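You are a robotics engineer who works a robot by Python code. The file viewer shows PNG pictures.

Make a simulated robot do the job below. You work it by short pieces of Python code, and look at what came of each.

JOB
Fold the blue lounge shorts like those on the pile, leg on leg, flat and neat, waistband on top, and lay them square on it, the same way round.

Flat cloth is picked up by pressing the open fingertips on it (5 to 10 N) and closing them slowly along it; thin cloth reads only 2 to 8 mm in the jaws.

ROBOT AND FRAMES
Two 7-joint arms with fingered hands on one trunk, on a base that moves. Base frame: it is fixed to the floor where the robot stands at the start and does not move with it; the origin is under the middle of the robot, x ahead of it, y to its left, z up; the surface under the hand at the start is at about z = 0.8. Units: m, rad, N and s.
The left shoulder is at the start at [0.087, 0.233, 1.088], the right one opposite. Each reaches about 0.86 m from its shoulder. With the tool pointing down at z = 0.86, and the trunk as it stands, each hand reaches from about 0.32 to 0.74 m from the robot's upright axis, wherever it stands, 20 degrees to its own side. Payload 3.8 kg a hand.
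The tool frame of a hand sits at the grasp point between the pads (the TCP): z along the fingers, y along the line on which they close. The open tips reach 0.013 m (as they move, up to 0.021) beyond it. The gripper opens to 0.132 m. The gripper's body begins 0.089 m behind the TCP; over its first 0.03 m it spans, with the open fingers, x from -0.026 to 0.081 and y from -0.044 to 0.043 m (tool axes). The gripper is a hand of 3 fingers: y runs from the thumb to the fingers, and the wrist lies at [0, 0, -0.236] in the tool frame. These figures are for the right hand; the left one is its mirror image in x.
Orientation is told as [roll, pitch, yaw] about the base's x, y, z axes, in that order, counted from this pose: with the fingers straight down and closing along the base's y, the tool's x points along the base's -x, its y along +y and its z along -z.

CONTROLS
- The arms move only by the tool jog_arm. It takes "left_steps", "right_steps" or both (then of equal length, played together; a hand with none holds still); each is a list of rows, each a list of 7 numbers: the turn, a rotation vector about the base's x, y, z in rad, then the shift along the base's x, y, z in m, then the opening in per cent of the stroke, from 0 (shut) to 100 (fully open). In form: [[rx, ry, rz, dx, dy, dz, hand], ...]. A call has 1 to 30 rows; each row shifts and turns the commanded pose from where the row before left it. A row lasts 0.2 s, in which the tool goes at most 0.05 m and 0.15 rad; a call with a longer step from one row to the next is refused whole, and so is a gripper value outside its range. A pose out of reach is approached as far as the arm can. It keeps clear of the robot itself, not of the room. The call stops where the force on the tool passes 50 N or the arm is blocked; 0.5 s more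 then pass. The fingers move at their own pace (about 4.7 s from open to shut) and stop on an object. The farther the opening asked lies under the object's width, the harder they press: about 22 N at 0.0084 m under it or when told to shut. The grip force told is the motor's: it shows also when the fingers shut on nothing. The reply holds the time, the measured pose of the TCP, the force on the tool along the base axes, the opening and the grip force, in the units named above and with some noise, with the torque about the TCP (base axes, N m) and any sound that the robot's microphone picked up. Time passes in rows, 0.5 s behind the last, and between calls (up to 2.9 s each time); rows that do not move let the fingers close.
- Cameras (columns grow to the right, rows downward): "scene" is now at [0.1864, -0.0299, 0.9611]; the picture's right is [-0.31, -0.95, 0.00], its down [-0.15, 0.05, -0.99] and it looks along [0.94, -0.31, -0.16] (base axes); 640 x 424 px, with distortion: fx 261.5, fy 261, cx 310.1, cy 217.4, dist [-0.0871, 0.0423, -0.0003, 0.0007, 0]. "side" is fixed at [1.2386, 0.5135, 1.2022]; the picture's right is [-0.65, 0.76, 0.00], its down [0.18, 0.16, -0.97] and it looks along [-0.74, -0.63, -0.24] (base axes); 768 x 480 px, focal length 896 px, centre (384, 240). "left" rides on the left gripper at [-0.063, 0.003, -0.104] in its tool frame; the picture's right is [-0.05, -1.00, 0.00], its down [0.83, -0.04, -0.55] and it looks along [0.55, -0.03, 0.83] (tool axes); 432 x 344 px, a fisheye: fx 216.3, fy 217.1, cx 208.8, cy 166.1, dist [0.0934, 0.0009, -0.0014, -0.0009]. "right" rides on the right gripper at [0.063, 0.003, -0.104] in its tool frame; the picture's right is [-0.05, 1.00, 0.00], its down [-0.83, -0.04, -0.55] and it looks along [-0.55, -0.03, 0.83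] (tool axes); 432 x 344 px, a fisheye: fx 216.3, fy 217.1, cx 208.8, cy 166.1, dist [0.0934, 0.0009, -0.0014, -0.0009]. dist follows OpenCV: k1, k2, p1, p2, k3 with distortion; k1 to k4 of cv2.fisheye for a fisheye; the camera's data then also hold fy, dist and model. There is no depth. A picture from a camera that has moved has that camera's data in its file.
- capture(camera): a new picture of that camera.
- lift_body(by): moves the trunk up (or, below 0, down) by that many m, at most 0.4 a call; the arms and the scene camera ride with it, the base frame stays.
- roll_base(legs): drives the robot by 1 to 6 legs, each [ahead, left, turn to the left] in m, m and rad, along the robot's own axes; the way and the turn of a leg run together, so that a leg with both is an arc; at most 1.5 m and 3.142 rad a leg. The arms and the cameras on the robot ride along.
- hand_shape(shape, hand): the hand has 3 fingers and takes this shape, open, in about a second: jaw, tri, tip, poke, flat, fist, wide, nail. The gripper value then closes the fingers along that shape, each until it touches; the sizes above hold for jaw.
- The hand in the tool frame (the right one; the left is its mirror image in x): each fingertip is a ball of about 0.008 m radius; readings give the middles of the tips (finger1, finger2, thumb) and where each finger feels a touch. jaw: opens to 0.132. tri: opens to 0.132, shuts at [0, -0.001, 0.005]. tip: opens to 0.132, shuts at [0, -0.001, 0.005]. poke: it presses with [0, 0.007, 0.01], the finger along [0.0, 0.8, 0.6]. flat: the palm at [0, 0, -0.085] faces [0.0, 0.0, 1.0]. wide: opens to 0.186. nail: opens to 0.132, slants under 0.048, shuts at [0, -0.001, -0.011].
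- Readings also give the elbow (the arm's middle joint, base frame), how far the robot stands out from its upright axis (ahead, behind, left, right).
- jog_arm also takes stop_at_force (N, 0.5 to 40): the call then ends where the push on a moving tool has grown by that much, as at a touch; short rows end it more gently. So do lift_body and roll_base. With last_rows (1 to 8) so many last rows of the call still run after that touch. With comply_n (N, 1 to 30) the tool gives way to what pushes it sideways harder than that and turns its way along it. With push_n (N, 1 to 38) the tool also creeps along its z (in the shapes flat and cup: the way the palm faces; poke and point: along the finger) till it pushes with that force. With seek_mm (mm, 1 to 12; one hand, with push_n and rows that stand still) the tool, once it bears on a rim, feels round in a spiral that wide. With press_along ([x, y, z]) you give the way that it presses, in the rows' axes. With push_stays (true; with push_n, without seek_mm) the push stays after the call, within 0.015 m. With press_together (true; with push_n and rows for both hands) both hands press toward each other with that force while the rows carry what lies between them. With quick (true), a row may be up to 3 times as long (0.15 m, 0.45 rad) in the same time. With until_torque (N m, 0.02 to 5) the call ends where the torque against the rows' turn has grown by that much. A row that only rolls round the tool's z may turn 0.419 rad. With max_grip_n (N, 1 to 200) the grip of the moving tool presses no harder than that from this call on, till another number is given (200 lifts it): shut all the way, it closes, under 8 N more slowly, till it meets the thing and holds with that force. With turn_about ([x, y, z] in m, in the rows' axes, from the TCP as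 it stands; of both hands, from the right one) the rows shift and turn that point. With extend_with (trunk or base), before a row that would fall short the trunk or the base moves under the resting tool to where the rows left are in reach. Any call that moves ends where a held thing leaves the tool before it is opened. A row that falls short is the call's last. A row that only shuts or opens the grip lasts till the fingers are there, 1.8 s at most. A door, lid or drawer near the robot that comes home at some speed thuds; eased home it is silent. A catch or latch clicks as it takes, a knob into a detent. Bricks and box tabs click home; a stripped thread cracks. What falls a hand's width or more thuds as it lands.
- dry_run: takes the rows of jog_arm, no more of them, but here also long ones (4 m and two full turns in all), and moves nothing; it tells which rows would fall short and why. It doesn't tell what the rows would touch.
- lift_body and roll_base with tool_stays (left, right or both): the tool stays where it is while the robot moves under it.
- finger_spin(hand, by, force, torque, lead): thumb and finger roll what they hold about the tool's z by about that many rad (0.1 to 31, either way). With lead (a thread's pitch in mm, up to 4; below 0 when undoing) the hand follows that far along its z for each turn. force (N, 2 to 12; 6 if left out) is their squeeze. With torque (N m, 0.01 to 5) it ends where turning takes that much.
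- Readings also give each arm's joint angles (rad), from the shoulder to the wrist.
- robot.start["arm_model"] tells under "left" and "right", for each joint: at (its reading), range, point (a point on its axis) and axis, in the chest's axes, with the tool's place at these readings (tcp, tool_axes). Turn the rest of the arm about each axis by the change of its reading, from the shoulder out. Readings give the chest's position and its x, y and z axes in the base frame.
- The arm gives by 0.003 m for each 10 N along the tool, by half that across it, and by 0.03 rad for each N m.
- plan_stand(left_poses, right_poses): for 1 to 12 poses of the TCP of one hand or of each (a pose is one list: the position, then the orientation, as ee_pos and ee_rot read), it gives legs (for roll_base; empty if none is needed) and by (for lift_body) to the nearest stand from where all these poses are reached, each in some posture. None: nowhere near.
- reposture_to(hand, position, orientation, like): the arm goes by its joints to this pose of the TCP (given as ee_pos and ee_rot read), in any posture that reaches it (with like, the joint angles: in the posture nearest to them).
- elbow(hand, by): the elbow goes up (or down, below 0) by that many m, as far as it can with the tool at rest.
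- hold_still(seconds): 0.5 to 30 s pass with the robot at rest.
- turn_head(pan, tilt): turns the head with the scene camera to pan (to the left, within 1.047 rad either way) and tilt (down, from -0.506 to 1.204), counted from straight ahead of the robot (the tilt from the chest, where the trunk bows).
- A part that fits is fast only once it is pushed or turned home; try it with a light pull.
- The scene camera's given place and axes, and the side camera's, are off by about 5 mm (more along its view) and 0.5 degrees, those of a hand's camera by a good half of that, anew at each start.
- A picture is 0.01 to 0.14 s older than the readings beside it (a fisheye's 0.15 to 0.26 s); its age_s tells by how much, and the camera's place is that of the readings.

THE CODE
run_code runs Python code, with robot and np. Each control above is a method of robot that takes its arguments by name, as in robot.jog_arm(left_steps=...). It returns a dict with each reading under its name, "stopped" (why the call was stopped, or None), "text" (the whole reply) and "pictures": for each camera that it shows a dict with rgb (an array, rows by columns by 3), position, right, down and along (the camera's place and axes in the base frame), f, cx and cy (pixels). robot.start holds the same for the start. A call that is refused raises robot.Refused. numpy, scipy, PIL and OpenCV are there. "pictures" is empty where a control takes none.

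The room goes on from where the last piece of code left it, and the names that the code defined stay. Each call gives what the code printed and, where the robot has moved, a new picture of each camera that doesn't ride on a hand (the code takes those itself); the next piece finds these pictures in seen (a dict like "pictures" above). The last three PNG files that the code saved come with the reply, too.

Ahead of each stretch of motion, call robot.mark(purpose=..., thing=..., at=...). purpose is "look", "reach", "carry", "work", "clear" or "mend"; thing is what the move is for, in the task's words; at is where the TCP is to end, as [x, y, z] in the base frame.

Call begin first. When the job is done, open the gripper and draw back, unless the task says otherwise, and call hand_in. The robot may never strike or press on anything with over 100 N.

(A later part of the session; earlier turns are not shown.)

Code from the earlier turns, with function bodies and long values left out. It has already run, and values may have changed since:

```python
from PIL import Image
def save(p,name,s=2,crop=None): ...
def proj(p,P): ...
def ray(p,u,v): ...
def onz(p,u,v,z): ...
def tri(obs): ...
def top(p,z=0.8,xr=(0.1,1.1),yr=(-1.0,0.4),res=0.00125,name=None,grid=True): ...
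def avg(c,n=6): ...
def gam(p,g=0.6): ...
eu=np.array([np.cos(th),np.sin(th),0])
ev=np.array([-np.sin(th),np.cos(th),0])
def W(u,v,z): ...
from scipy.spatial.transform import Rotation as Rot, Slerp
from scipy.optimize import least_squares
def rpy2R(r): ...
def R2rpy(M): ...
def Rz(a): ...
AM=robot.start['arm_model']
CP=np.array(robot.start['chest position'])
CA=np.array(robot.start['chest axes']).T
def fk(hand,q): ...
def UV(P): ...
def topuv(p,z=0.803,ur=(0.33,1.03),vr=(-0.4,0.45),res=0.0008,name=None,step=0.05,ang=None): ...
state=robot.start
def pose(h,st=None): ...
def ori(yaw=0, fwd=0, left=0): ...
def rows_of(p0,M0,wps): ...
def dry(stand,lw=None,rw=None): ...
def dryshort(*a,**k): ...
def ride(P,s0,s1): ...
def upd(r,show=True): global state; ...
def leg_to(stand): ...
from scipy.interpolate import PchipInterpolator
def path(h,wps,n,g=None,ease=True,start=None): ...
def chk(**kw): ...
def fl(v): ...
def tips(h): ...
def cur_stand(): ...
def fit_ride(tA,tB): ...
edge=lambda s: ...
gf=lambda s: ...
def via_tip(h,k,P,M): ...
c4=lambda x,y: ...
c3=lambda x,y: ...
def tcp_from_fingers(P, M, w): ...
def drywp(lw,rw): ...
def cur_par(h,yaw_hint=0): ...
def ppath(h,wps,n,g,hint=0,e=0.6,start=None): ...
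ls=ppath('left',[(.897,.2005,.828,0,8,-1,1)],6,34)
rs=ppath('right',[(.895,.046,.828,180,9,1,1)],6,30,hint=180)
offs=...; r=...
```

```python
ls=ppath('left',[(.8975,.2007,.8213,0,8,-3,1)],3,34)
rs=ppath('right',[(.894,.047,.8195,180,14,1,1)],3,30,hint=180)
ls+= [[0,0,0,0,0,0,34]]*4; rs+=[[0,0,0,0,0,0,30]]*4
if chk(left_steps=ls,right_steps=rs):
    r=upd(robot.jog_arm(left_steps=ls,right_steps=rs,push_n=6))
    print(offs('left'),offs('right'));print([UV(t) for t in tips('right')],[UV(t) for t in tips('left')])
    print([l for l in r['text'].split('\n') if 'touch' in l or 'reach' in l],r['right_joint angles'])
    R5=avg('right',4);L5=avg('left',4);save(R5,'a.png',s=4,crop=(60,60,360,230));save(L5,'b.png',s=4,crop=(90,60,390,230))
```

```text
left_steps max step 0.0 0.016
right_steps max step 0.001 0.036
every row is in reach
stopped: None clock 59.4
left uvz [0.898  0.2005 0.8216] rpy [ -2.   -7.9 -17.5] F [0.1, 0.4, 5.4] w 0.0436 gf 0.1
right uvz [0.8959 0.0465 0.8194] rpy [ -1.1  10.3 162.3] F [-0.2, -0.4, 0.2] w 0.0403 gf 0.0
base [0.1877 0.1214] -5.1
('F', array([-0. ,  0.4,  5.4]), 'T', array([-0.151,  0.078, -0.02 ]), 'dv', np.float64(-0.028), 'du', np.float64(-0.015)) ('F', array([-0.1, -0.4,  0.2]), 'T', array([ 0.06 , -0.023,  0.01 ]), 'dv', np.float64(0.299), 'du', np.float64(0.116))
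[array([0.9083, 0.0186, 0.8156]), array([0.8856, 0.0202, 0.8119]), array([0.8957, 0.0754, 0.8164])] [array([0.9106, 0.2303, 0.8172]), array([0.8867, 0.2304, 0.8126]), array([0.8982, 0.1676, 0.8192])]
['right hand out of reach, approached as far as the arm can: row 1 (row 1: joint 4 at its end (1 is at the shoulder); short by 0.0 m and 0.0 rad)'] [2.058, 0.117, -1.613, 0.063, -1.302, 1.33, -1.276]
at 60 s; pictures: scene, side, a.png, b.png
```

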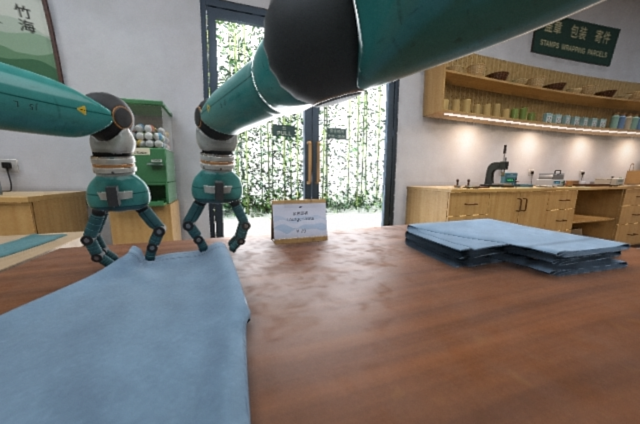

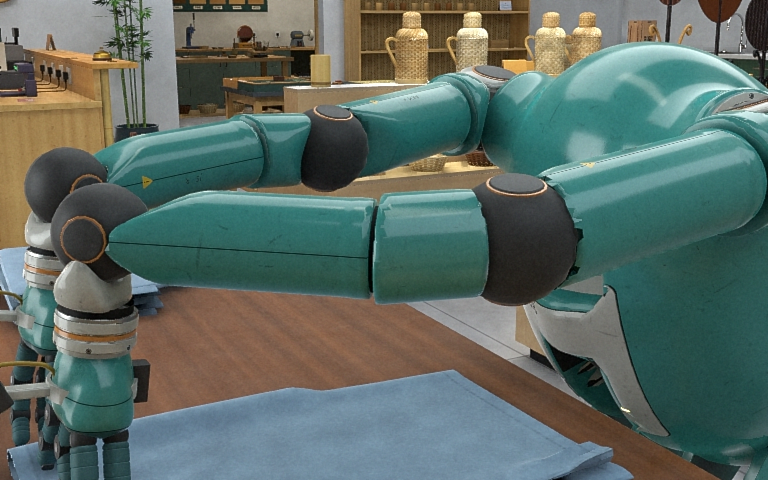

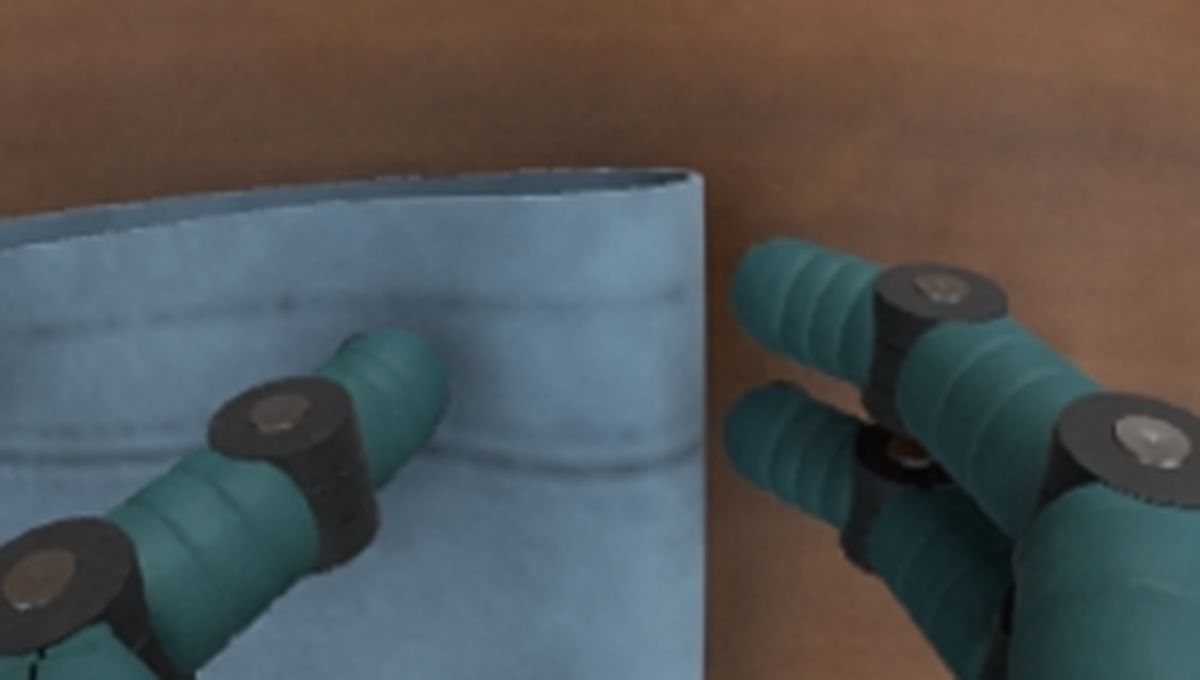

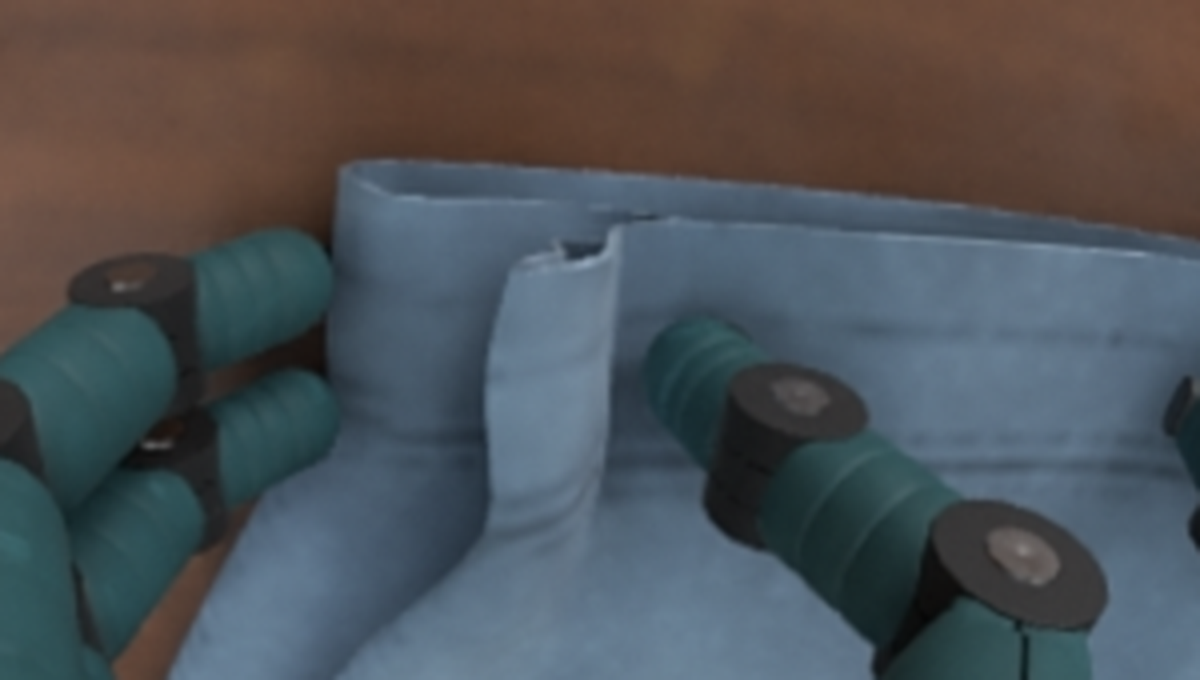

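```python
rs=ppath('right',[(.893,.0465,.8185,180,15,1,1)],3,30,hint=180)
if chk(right_steps=rs):
    r=upd(robot.jog_arm(right_steps=rs));print(r['right_joint angles'])
    if r['right_joint angles'][3]>0.35:
        r=upd(robot.jog_arm(left_steps=[[0,0,0,0,0,0,34]]*4,right_steps=[[0,0,0,0,0,0,30]]*4,push_n=6))
    print(offs('left'),offs('right'));print([UV(t) for t in tips('right')],[UV(t) for t in tips('left')])
    print([l for l in r['text'].split('\n') if 'touch' in l or 'reach' in l],r['right_joint angles'])
    R5=avg('right',4);L5=avg('left',4);save(R5,'a.png',s=4,crop=(60,60,360,230));save(L5,'b.png',s=4,crop=(90,60,390,230))
```

```text
right_steps max step 0.001 0.035
every row is in reach
stopped: None clock 60.6
left uvz [0.8979 0.2004 0.8216] rpy [ -2.   -7.9 -17.5] F [0.3, -0.3, 5.5] w 0.0436 gf 0.0
right uvz [0.8974 0.0468 0.8183] rpy [ -0.8  10.9 162.4] F [-0.1, 0.0, 0.1] w 0.0403 gf 0.1
base [0.1877 0.1214] -5.1
[2.056, 0.115, -1.618, 0.066, -1.307, 1.319, -1.271]
('F', array([ 0.4, -0.2,  5.5]), 'T', array([-0.151,  0.047,  0.01 ]), 'dv', np.float64(-0.027), 'du', np.float64(-0.008)) ('F', array([-0.1, -0. ,  0.1]), 'T', array([-0.007, -0.013,  0.   ]), 'dv', np.float64(-0.065), 'du', np.float64(0.125))
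[array([0.9098, 0.0189, 0.8148]), array([0.8871, 0.0204, 0.8109]), array([0.8972, 0.0757, 0.8151])] [array([0.9105, 0.2302, 0.8172]), array([0.8866, 0.2302, 0.8126]), array([0.8982, 0.1675, 0.8192])]
[] [2.056, 0.115, -1.618, 0.066, -1.307, 1.319, -1.271]
at 61 s; pictures: scene, side, a.png, b.png
```

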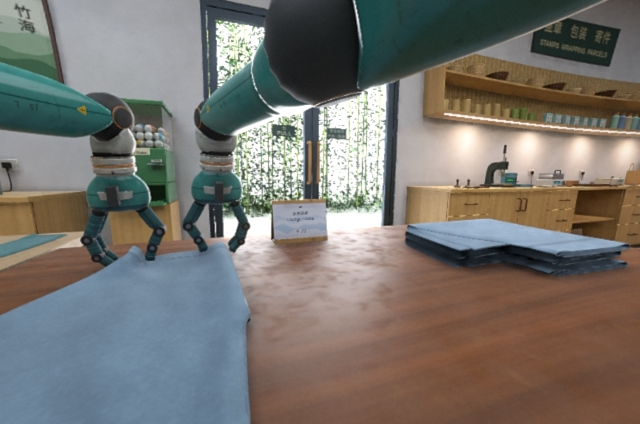

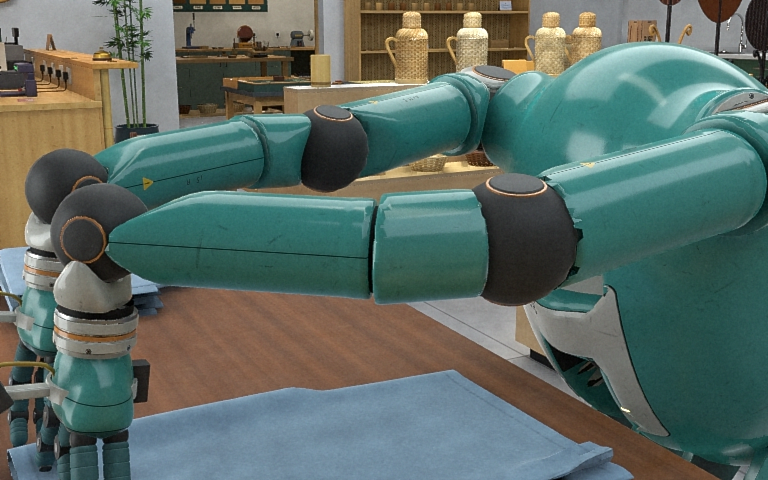

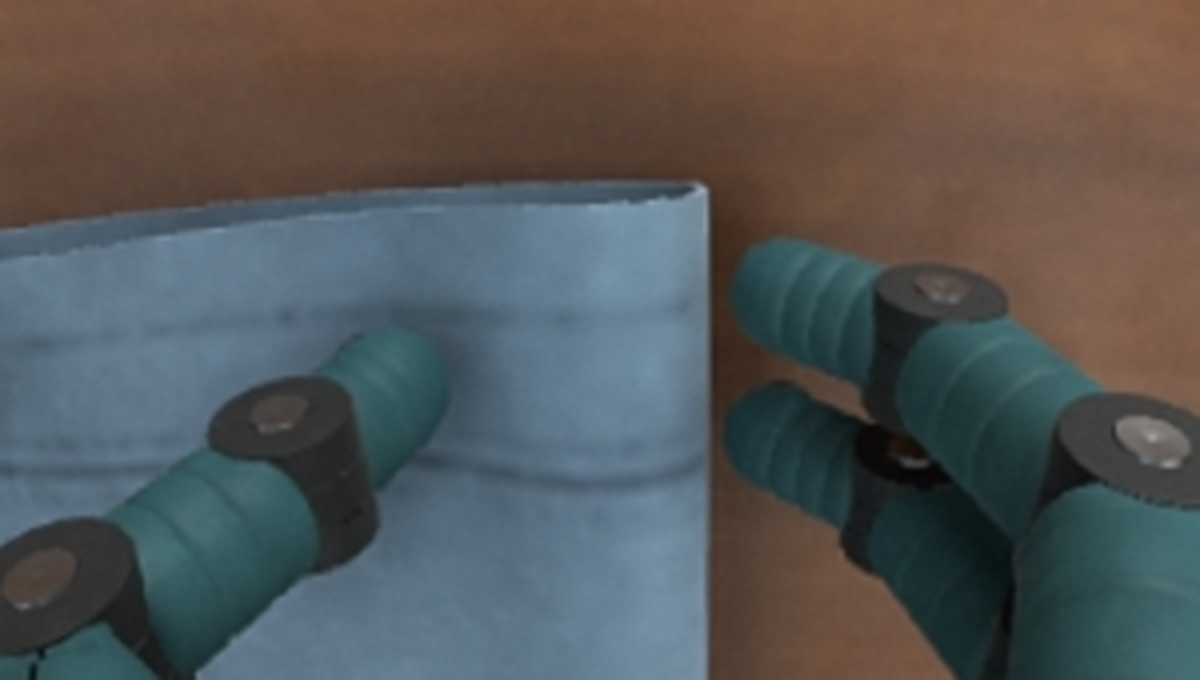

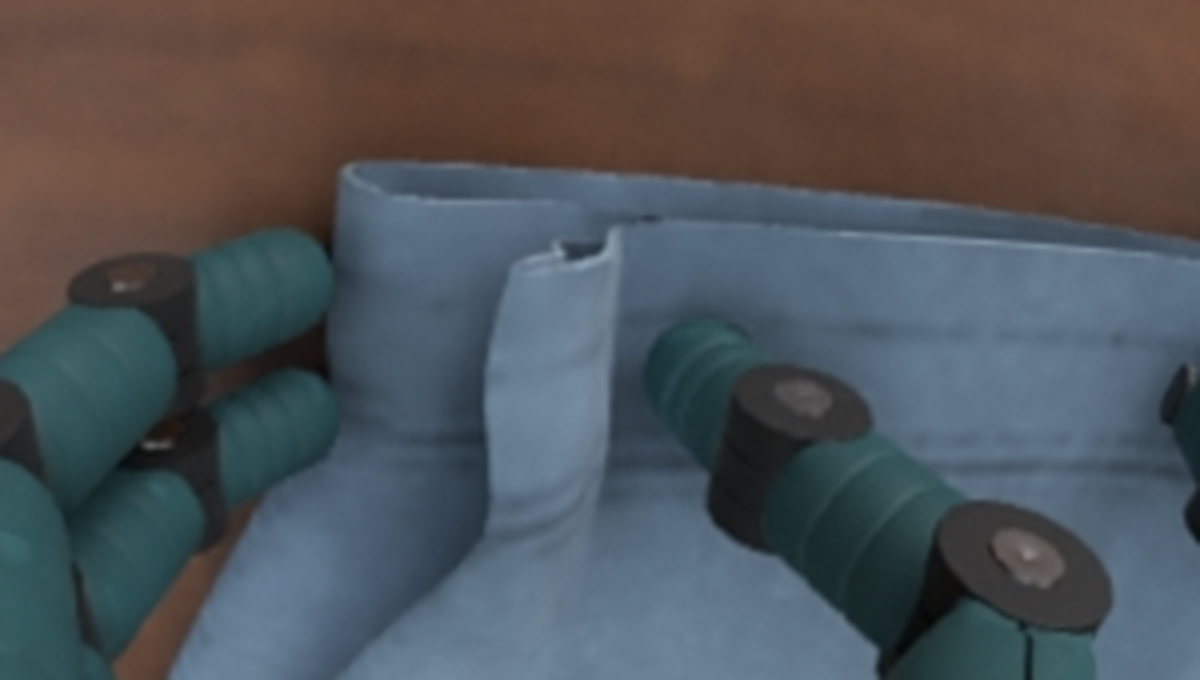

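```python
print(r['text'])
d=robot.dry_run(right_steps=[[0,0,0,0,0,0,30]]);print(d['text']);print(tips('right'))
c=robot.capture(camera='scene');print(c['text'])
```

```text
clock: 60.6
left_ee_pos: [0.9166, -0.0789, 0.8216]
left_ee_rot: [-0.035, -0.138, -0.305]
left_wrist_force: [0.3, -0.3, 5.5]
left_wrist_torque: [-0.13, 0.09, 0.01]
left_grip_width: 0.0436
left_gripper_force: 0.0
left_shape: jaw
left_fingertips: [[-0.0119, 0.03, 0.005], [0.0124, 0.0301, 0.0063], [0.0001, -0.0328, 0.0036]]
left_joint angles: [1.833, 0.632, -1.086, 0.846, -1.82, 1.484, -0.894]
left_elbow: [0.6991, 0.1699, 1.0481]
right_ee_pos: [0.8699, -0.2252, 0.8183]
right_ee_rot: [-0.014, 0.19, 2.834]
right_wrist_force: [-0.1, 0.0, 0.1]
right_wrist_torque: [-0.01, -0.01, 0.0]
right_grip_width: 0.0403
right_gripper_force: 0.1
right_shape: jaw
right_fingertips: [[0.0116, 0.028, 0.0054], [-0.0114, 0.0265, 0.005], [-0.0008, -0.0288, 0.0035]]
right_joint angles: [2.056, 0.115, -1.618, 0.066, -1.307, 1.319, -1.271]
right_elbow: [0.5301, -0.1827, 1.0609]
right joints allow a turn about the tool's z of: [4.189, -1.571]
trunk travel left (down, up): [-0.376, 0.106]
robot x, y, heading: [0.2155, 0.0593, -0.395]
stands out: [0.78, 0.28, 0.36, 0.32]
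chest position: [0.2526, 0.0475, 1.076]
chest axes: [[0.8263, -0.3422, -0.4474], [0.3826, 0.9239, 0.0001], [0.4133, -0.1713, 0.8943]]
head pan, tilt: [-0.316, 0.162]
stops so far: 1
every row is in reach
right fingertips at the last pose, as now bent (base frame): [[0.874, -0.255, 0.815], [0.852, -0.247, 0.81], [0.879, -0.197, 0.814]]
[[ 0.8733 -0.2556  0.8148]
 [ 0.8522 -0.2473  0.8109]
 [ 0.8784 -0.1976  0.8151]]
taken
at 61 s; pictures: scene, side
```

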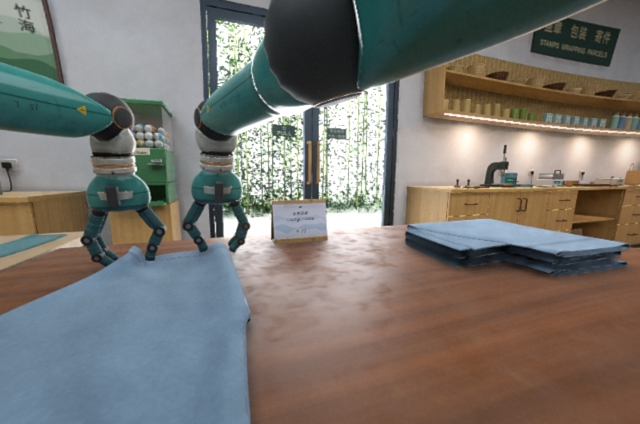

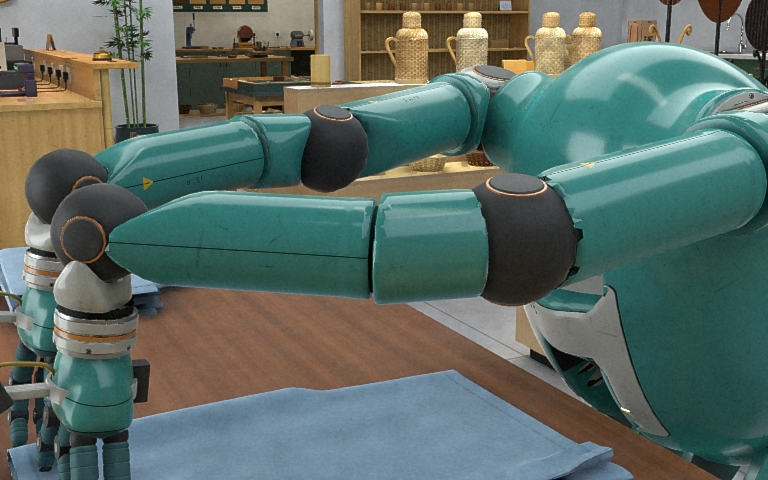

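```python
q=np.array(state['right_joint angles'])
for q4 in (0.035,0.066,0.12,0.2,0.3,0.4,0.5,0.6,0.8):
    qq=q.copy();qq[3]=q4;p,T,pts=fk('right',qq);print(q4,np.linalg.norm(pts[5]-pts[1]).round(4))
for tgt in [(.893,.0465,.8185,180,15,1,1),(.893,.0465,.8185,180,18,1,1),(.885,.0465,.825,180,16,1,1)]:
  for n in (1,3,8):
    rs=ppath('right',[tgt],n,30,hint=180)
    print(tgt,n,robot.dry_run(right_steps=rs)['text'].replace('\n',' | '))
  print('   want',[ (W(*tgt[:3])+ori(*tgt[3:6])@np.array(t)).round(3) for t in state['right_fingertips']])
```

```text
0.035 0.621
0.066 0.6217
0.12 0.6225
0.2 0.6229
0.3 0.622
0.4 0.6195
0.5 0.6155
0.6 0.6099
0.8 0.5942
(0.893, 0.0465, 0.8185, 180, 15, 1, 1) 1 right hand would fall short: row 1 (row 1: joint 4 at its end (1 is at the shoulder); short by 0.005 m and 0.07 rad; another posture of the arm reaches the last pose; with extend_with the robot looks for a place from which the rows are in reach) | right fingertips at the last pose, as now bent (base frame): [[0.87, -0.254, 0.816], [0.848, -0.246, 0.81], [0.876, -0.196, 0.815]]
(0.893, 0.0465, 0.8185, 180, 15, 1, 1) 3 every row is in reach | right fingertips at the last pose, as now bent (base frame): [[0.87, -0.254, 0.816], [0.848, -0.246, 0.81], [0.876, -0.196, 0.815]]
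(0.893, 0.0465, 0.8185, 180, 15, 1, 1) 8 right hand would fall short: row 3 (row 3: joint 4 at its end (1 is at the shoulder); short by 0.003 m and 0.017 rad; another posture of the arm reaches the last pose; with extend_with the robot looks for a place from which the rows are in reach) | right fingertips at the last pose, as now bent (base frame): [[0.87, -0.254, 0.816], [0.848, -0.246, 0.809], [0.876, -0.196, 0.814]]
   want [array([ 0.869, -0.255,  0.816]), array([ 0.848, -0.246,  0.81 ]), array([ 0.874, -0.197,  0.815])]
(0.893, 0.0465, 0.8185, 180, 18, 1, 1) 1 right hand would fall short: row 1 (row 1: joint 4 at its end (1 is at the shoulder); short by 0.005 m and 0.122 rad; another posture of the arm reaches the last pose; with extend_with the robot looks for a place from which the rows are in reach) | right fingertips at the last pose, as now bent (base frame): [[0.87, -0.254, 0.816], [0.848, -0.246, 0.809], [0.876, -0.196, 0.815]]
(0.893, 0.0465, 0.8185, 180, 18, 1, 1) 3 every row is in reach | right fingertips at the last pose, as now bent (base frame): [[0.87, -0.254, 0.817], [0.848, -0.246, 0.809], [0.876, -0.196, 0.815]]
(0.893, 0.0465, 0.8185, 180, 18, 1, 1) 8 every row is in reach | right fingertips at the last pose, as now bent (base frame): [[0.87, -0.254, 0.816], [0.848, -0.246, 0.809], [0.876, -0.196, 0.815]]
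   want [array([ 0.869, -0.255,  0.816]), array([ 0.849, -0.247,  0.81 ]), array([ 0.875, -0.197,  0.815])]
(0.885, 0.0465, 0.825, 180, 16, 1, 1) 1 right hand would fall short: row 1 (row 1: joint 4 at its end (1 is at the shoulder); short by 0.014 m and 0.087 rad; another posture of the arm reaches the last pose; with extend_with the robot looks for a place from which the rows are in reach) | right fingertips at the last pose, as now bent (base frame): [[0.862, -0.252, 0.823], [0.84, -0.244, 0.816], [0.868, -0.194, 0.821]]
(0.885, 0.0465, 0.825, 180, 16, 1, 1) 3 right hand would fall short: row 1, 2, 3 (row 1: joint 4 at its end (1 is at the shoulder); short by 0.004 m and 0.017 rad; another posture of the arm reaches the last pose; with extend_with the robot looks for a place from which the rows are in reach) | right fingertips at the last pose, as now bent (base frame): [[0.862, -0.252, 0.822], [0.84, -0.244, 0.816], [0.868, -0.194, 0.821]]
(0.885, 0.0465, 0.825, 180, 16, 1, 1) 8 right hand would fall short: row 2, 8 (row 2: joint 4 at its end (1 is at the shoulder); short by 0.003 m and 0.017 rad; another posture of the arm reaches the last pose; with extend_with the robot looks for a place from which the rows are in reach) | right fingertips at the last pose, as now bent (base frame): [[0.862, -0.252, 0.823], [0.84, -0.244, 0.816], [0.868, -0.194, 0.821]]
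   want [array([ 0.862, -0.252,  0.823]), array([ 0.841, -0.244,  0.817]), array([ 0.867, -0.194,  0.822])]
at 61 s; pictures: scene, side
```

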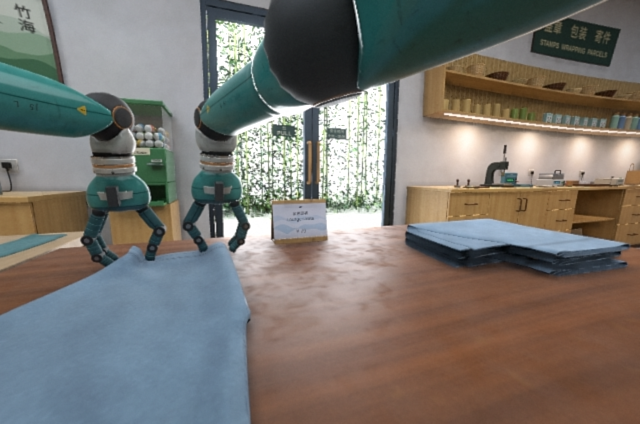

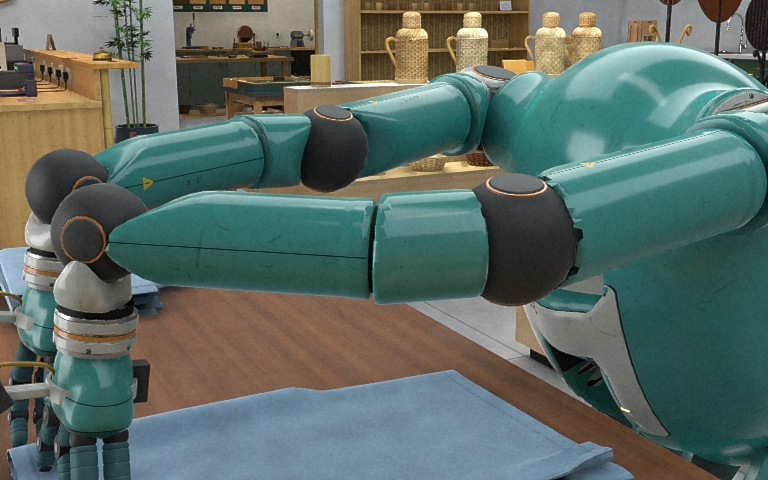

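```python
def stand_T():
    # world from the model's start frame, by the chest reading
    Cn=np.array(state['chest axes']).T;cp=np.array(state['chest position']);A=Cn@CA.T;return A,cp-A@CP
def fkw(h,q):
    A,b=stand_T();p,T,pts=fk(h,q);return A@p+b,A@T,pts@A.T+b
def ik(h,p,M,q0,w=0.02):
    rg=np.array(AM[h]['range'])
    def f(q):
        pp,T,_=fkw(h,q);return np.r_[(pp-p)*10,Rot.from_matrix(T@M.T).as_rotvec()*3,w*(q-q0)]
    return least_squares(f,np.clip(q0,rg[:,0]+1e-3,rg[:,1]-1e-3),bounds=(rg[:,0],rg[:,1])).x
q=np.array(state['right_joint angles']);print(fkw('right',q)[0],pose('right')[0])
pt,Mt=W(.892,.0465,.824),ori(180,15,1)
q0=q.copy();q0[3]=0.7;q0[1]+=0.3
qs=ik('right',pt,Mt,q0);print(qs)
for s in np.linspace(0,1,9):
    p,T,_=fkw('right',q+(qs-q)*s);print(round(s,2),UV(p))
```

```text
[ 0.8698 -0.2254  0.8179] [ 0.8699 -0.2252  0.8183]
[ 2.0916  0.4255 -1.6687  0.7311 -1.4037  1.1687 -0.8965]
0.0 [0.8973 0.0466 0.8179]
0.12 [0.9007 0.0468 0.8194]
0.25 [0.903  0.047  0.8208]
0.38 [0.9042 0.0471 0.8219]
0.5 [0.9041 0.0471 0.8228]
0.62 [0.9029 0.047  0.8234]
0.75 [0.9005 0.0469 0.8238]
0.88 [0.8969 0.0467 0.824 ]
1.0 [0.892  0.0465 0.824 ]
at 61 s; pictures: none, as the robot has not moved
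```

```python
robot.mark(purpose='mend',thing='right elbow out of full stretch, over the waistband',at=fl(pt))
r=upd(robot.reposture_to(hand='right',position=fl(pt),orientation=fl(R2rpy(Mt)),like=fl(qs)));print(r['right_joint angles'])
if r['right_joint angles'][3]>0.5:
    robot.mark(purpose='reach',thing='blue lounge shorts: waistband',at=fl(W(.894,.0465,.816)))
    r=upd(robot.jog_arm(right_steps=[[0,0,0,0,0,0,30]]*6,push_n=6))
print(offs('left'),offs('right'));print([UV(t) for t in tips('right')],[UV(t) for t in tips('left')])
print([l for l in r['text'].split('\n') if 'touch' in l or 'reach' in l],r['right_joint angles'])
R5=avg('right',4);L5=avg('left',4);save(R5,'a.png',s=4,crop=(60,60,360,230));save(L5,'b.png',s=4,crop=(90,60,390,230))
```

```text
stopped: None clock 62.3
left uvz [0.8979 0.2004 0.8214] rpy [ -2.   -7.9 -17.5] F [0.4, -0.8, 5.0] w 0.0436 gf 0.0
right uvz [0.8919 0.0471 0.8247] rpy [ -0.9  15.1 162.3] F [-0.1, 0.1, 0.0] w 0.0403 gf 0.0
base [0.1877 0.1214] -5.1
[2.096, 0.428, -1.676, 0.738, -1.403, 1.166, -0.89]
stopped: None clock 64.0
left uvz [0.8978 0.2004 0.8216] rpy [ -2.   -8.  -17.5] F [0.8, -0.3, 5.0] w 0.0436 gf 0.0
right uvz [0.895  0.0468 0.8115] rpy [ -1.   15.  162.3] F [-1.0, 0.0, 3.0] w 0.0389 gf 0.0
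base [0.1877 0.1214] -5.1
('F', array([ 0.9, -0. ,  5. ]), 'T', array([-0.164,  0.053,  0.01 ]), 'dv', np.float64(-0.033), 'du', np.float64(-0.011)) ('F', array([-1. , -0.3,  3. ]), 'T', array([ 0.031, -0.064,  0.01 ]), 'dv', np.float64(0.01), 'du', np.float64(0.021))
[array([0.9076, 0.0188, 0.8088]), array([0.8853, 0.0204, 0.8033]), array([0.8957, 0.0753, 0.8079])] [array([0.9104, 0.2303, 0.8173]), array([0.8865, 0.2303, 0.8126]), array([0.898 , 0.1676, 0.8185])]
['right_touch: [-, [-0.0157, 0.0277, 0.0134], -]'] [2.072, 0.398, -1.672, 0.684, -1.403, 1.155, -0.918]
at 64 s; pictures: scene, side, a.png, b.png
```

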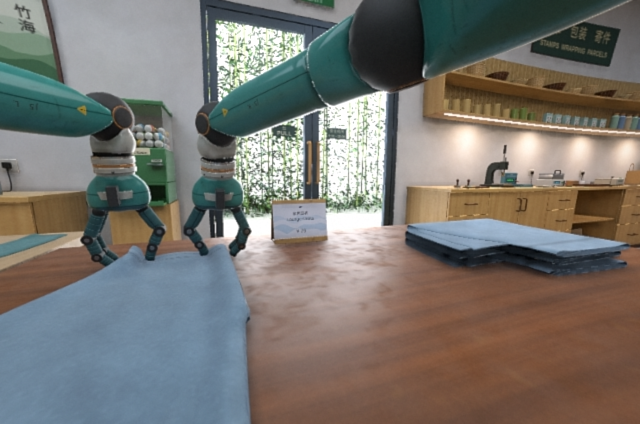

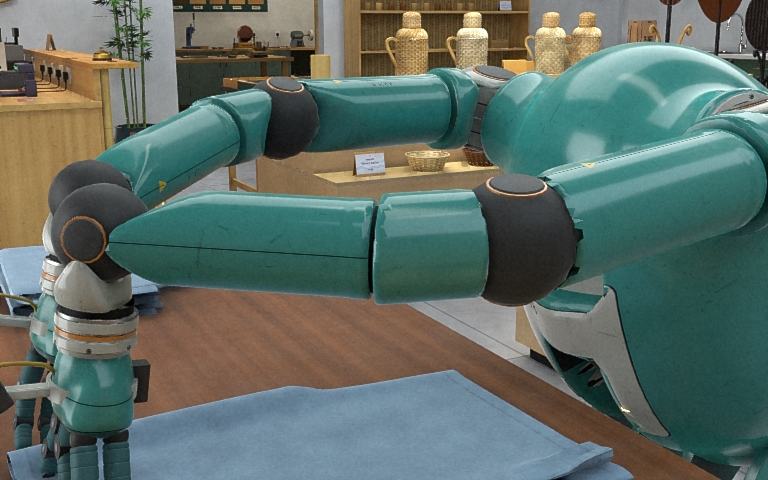

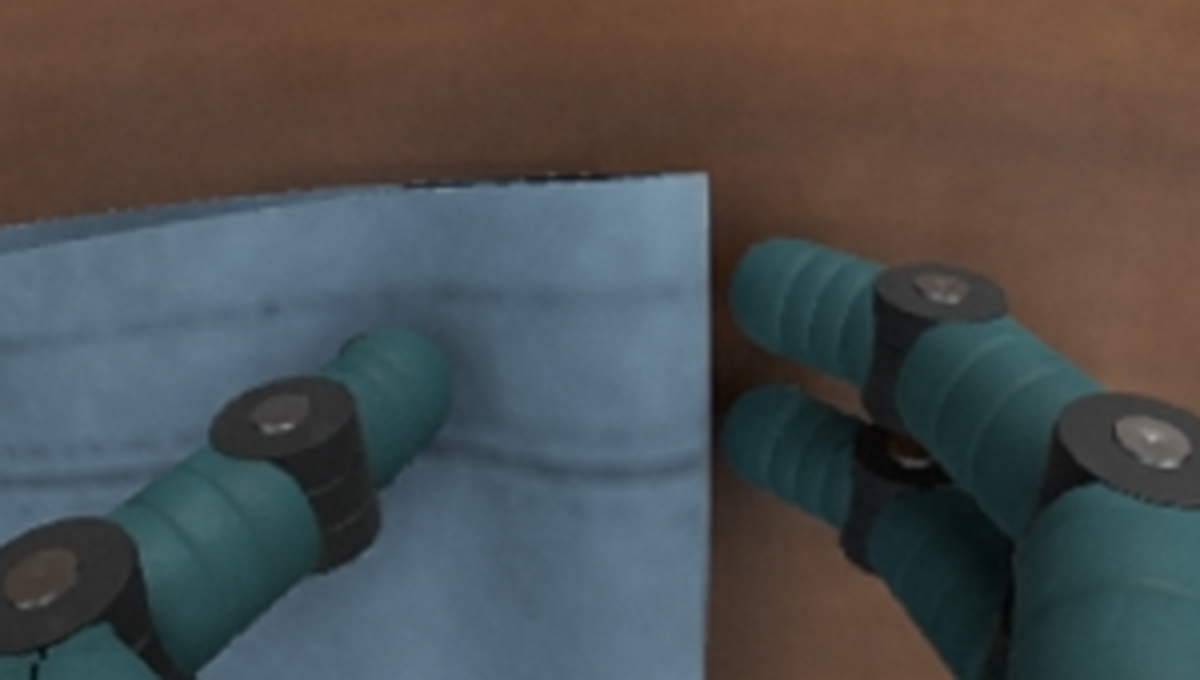

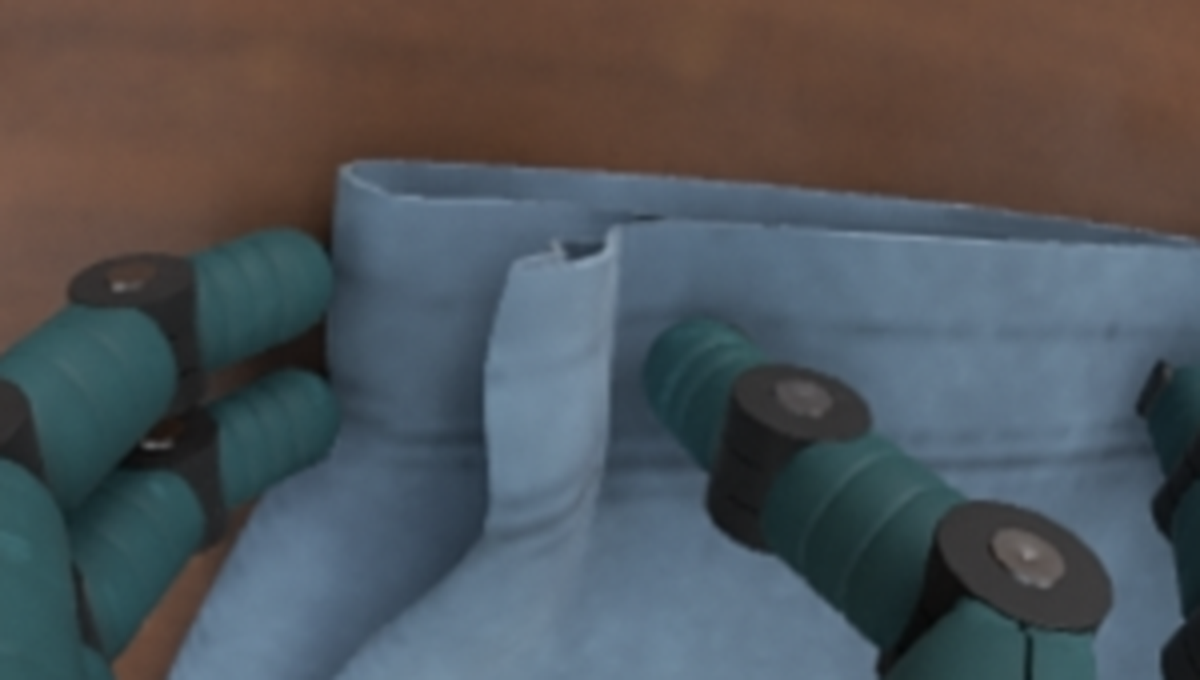

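```python
robot.mark(purpose='work',thing='blue lounge shorts: pinch up both ends of the waistband',at=fl(W(.895,.062,.812)))
n=13;ls=[];rs=[]
for i in range(1,n+1):
    gl=34*(1-i/n);gr=30*(1-i/n)
    dl=-0.0185/11 if i<=11 else 0; dr=0.0155/11 if i<=11 else 0
    tl=-np.radians(4)/6 if 6<i<=12 else 0; tr=np.radians(2.5)/6 if 6<i<=12 else 0
    ls.append([*fl(eu*tl),*fl(ev*dl),gl]);rs.append([*fl(eu*tr),*fl(ev*dr),gr])
ls+=[[0,0,0,0,0,0,0]]*2;rs+=[[0,0,0,0,0,0,0]]*2
if chk(left_steps=ls,right_steps=rs):
    r=upd(robot.jog_arm(left_steps=ls,right_steps=rs,push_n=6,max_grip_n=16))
    print([l for l in r['text'].split('\n') if 'touch' in l or 'reach' in l],r['right_joint angles'])
    R5=avg('right',4);L5=avg('left',4);save(gam(R5,.8),'a.png',s=4,crop=(60,60,360,230));save(gam(L5,.8),'b.png',s=4,crop=(90,60,390,230))
    S5=avg('scene',4);save(gam(S5,.8),'c.png',s=6,crop=(80,200,280,300))
```

```text
left_steps max step 0.002 0.012
right_steps max step 0.001 0.007
every row is in reach
stopped: None clock 67.5
left uvz [0.8981 0.1837 0.8194] rpy [ -5.3  -7.6 -16.9] F [0.9, 2.4, 6.1] w 0.0119 gf 16.2
right uvz [0.8966 0.0598 0.8099] rpy [ -3.3  14.9 161.6] F [-1.4, -1.3, 6.3] w 0.0102 gf 15.8
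base [0.1877 0.1214] -5.1
['left_touch: [-, [0.0162, 0.0099, 0.0132], -]', 'right_touch: [-, [-0.0162, 0.0095, 0.0132], -]'] [2.061, 0.372, -1.648, 0.639, -1.384, 1.145, -0.939]
at 67 s; pictures: scene, side, a.png, b.png, c.png
```

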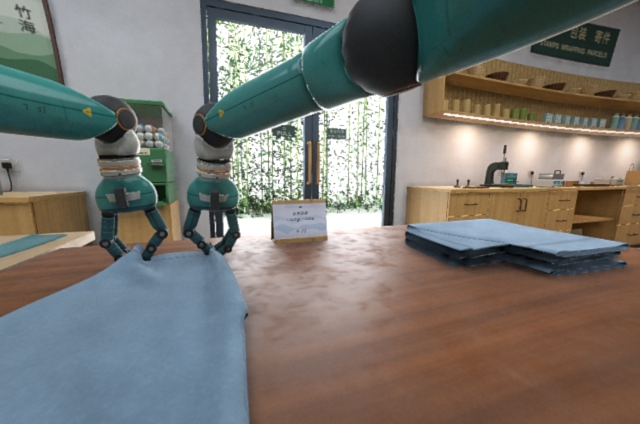

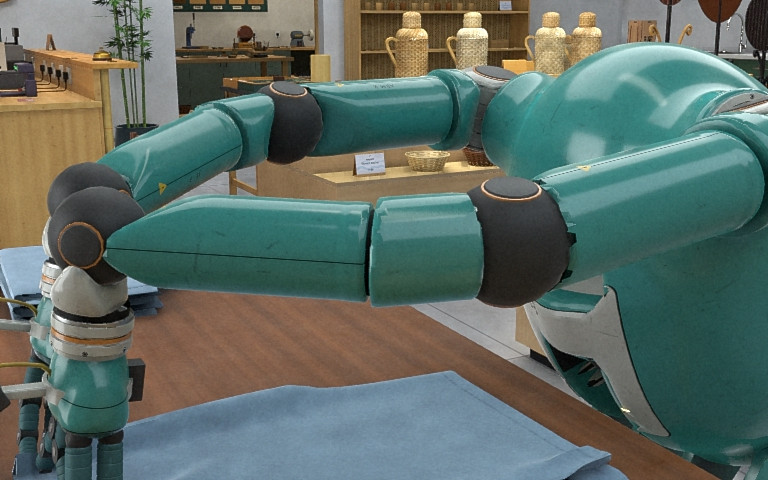

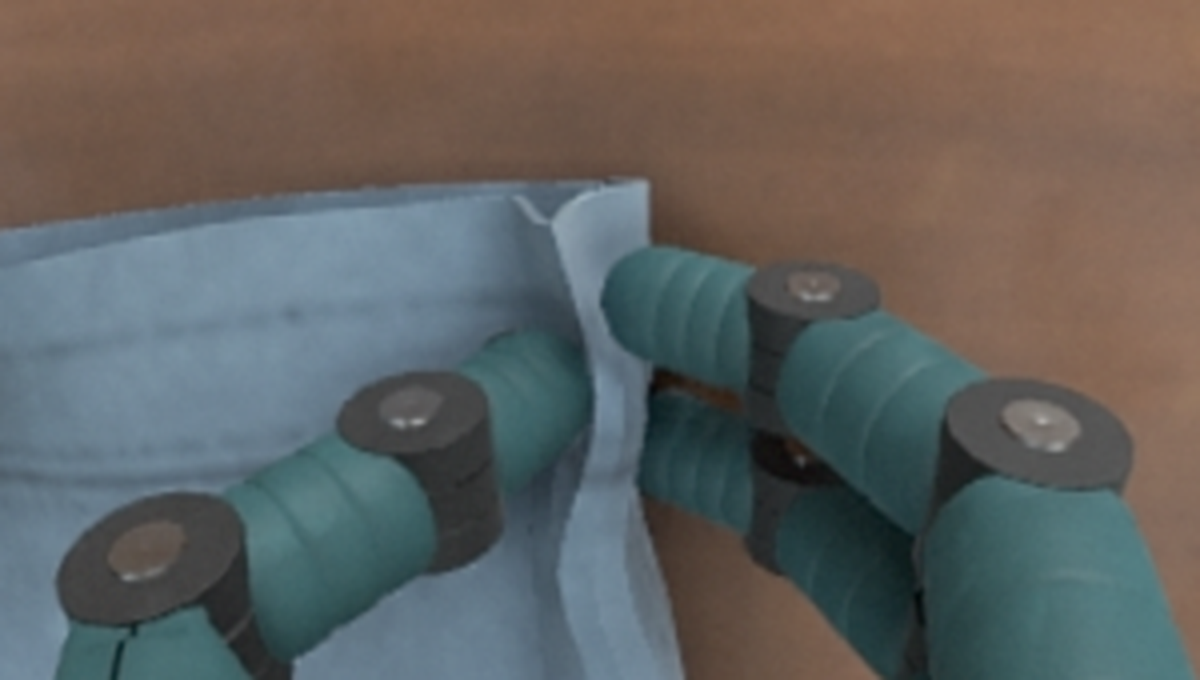

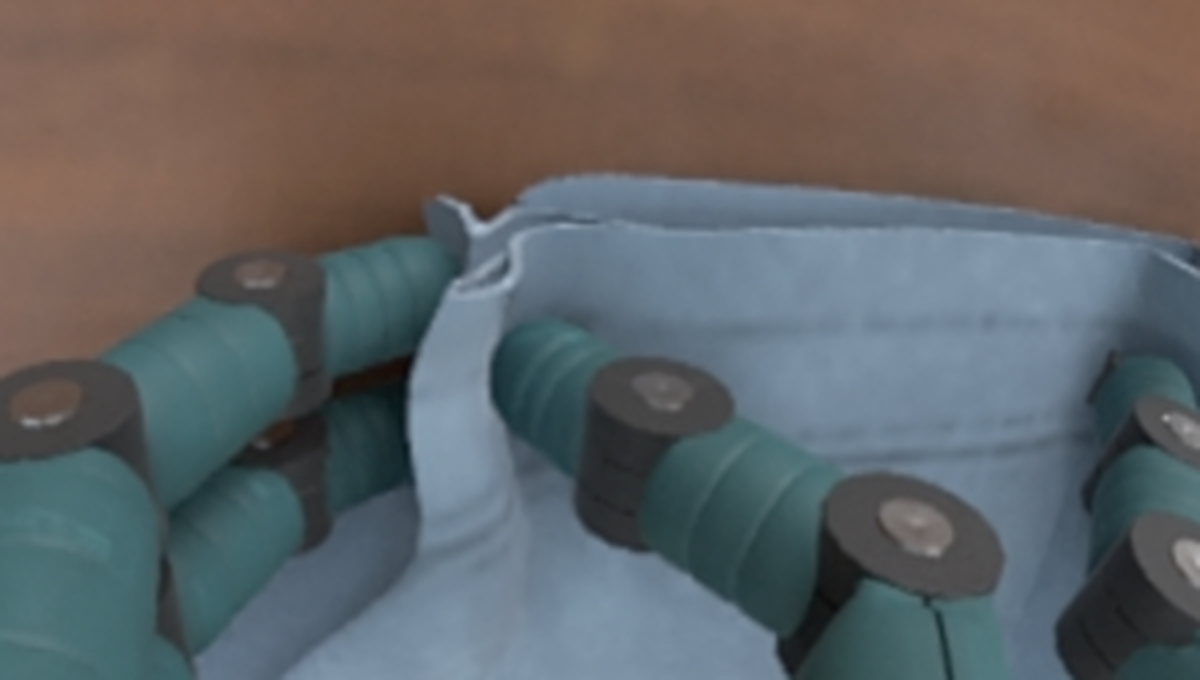

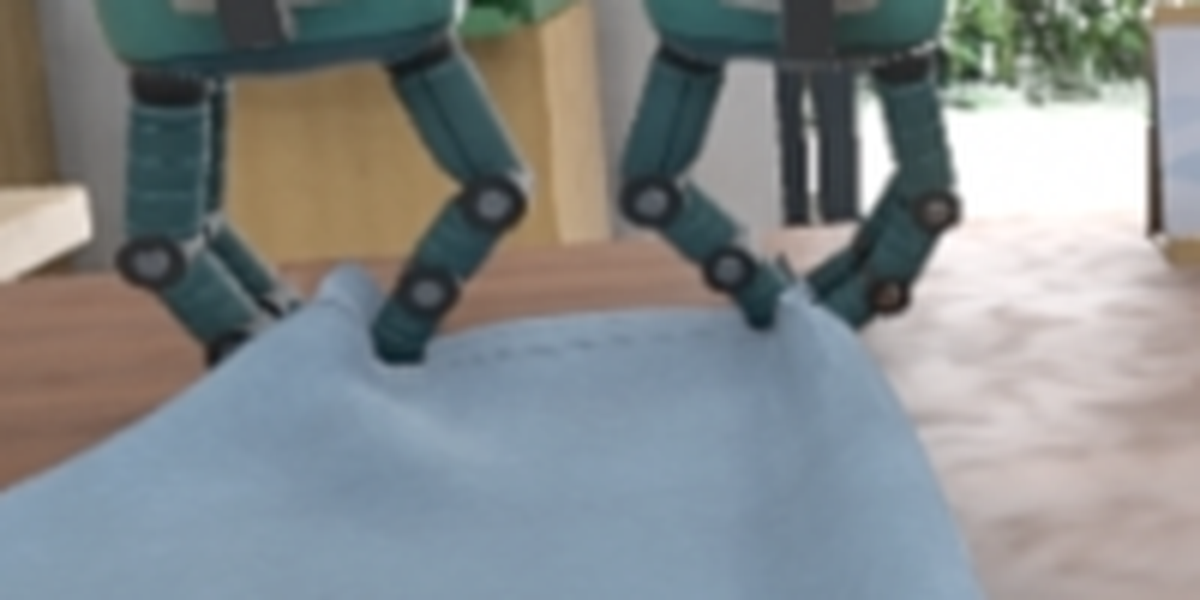

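```python
vl,vr=0.183,0.061
for ur in (-0.02,-0.08,-0.14):
    for pf in (75,90,100):
        lw=[(W(.52,vl,.99),ori(0,55,-6)),(W(.47,vl,.93),ori(0,75,-4)),(W(.43,vl,.855),ori(0,pf,0))]
        rw=[(W(.52,vr,.99),ori(180,55,4)),(W(.47,vr,.93),ori(180,75,3)),(W(.43,vr,.855),ori(180,pf,0))]
        print(ur,pf,dryshort((ur,0.121,-2),lw,rw))
```

```text
-0.02 75 every row is in reach
-0.02 90 left hand would fall short: row 3 (row 3: the arm would meet the other arm; short by 0.029 m and 0.087 rad; another posture of the arm reaches the last pose; with extend_ | right hand would fall short: row 3 (row 3: the arm would meet the other arm; short by 0.02 m and 0.07 rad; another posture of the arm reaches the last pose; with extend_w
-0.02 100 left hand would fall short: row 3 (row 3: the arm would meet the other arm; short by 0.045 m and 0.227 rad; another posture of the arm reaches the last pose; with extend_ | right hand would fall short: row 3 (row 3: the arm would meet the other arm; short by 0.038 m and 0.192 rad; another posture of the arm reaches the last pose; with extend
-0.08 75 every row is in reach
-0.08 90 every row is in reach
-0.08 100 left hand would fall short: row 3 (row 3: joint 3, 6 at its end (1 is at the shoulder); short by 0.025 m and 0.14 rad; another posture of the arm reaches the last pose; w | right hand would fall short: row 3 (row 3: joint 3, 6 at its end (1 is at the shoulder); short by 0.019 m and 0.105 rad; another posture of the arm reaches the last pose;
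-0.14 75 every row is in reach
-0.14 90 every row is in reach
-0.14 100 left hand would fall short: row 3 (row 3: joint 3, 5, 6 at its end (1 is at the shoulder); short by 0.006 m and 0.035 rad; another posture of the arm reaches the last pos
at 67 s; pictures: scene, side
```

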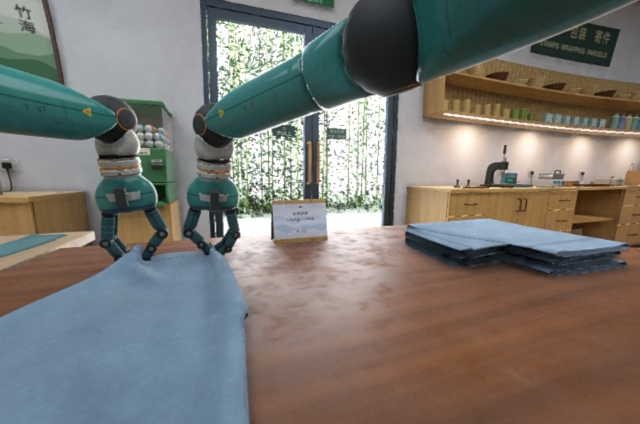

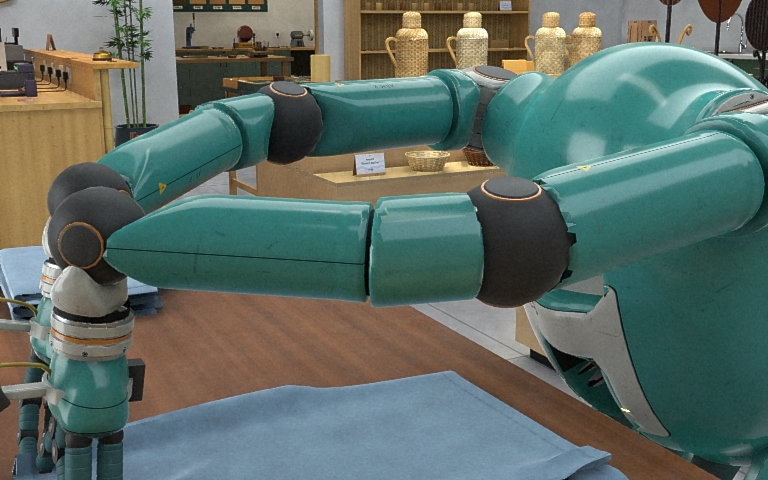

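```python
ls=ppath('left',[(.868,vl,.895,0,30,-6,.4),(.785,vl,.992,0,68,-6,1)],14,0)
rs=ppath('right',[(.866,vr,.887,180,37,4,.4),(.784,vr,.984,180,74,5,1)],14,0,hint=180)
if chk(left_steps=ls,right_steps=rs):
    robot.mark(purpose='work',thing='blue lounge shorts: fold the waistband over the legs',at=fl(W(.43,.183,.855)))
    r=upd(robot.jog_arm(left_steps=ls,right_steps=rs));print(r['left_joint angles'],r['right_joint angles'])
    R5=avg('right',4);L5=avg('left',4);save(gam(R5,.8),'a.png');save(gam(L5,.8),'b.png')
```

```text
left_steps max step 0.019 0.099
right_steps max step 0.019 0.096
every row is in reach
stopped: None clock 70.8
left uvz [0.7848 0.1817 0.9897] rpy [-16.1 -67.3  -2.8] F [0.1, -0.3, -0.9] w 0.0073 gf 6.7
right uvz [0.7841 0.0633 0.9813] rpy [-18.9  73.3 144.5] F [-0.4, 2.7, 0.9] w 0.0073 gf 6.8
base [0.1877 0.1214] -5.1
[1.761, 1.009, -1.154, 2.274, -2.78, 1.702, 0.119] [2.346, 0.791, -1.878, 2.136, -2.759, 1.464, 0.63]
at 71 s; pictures: scene, side, a.png, b.png
```

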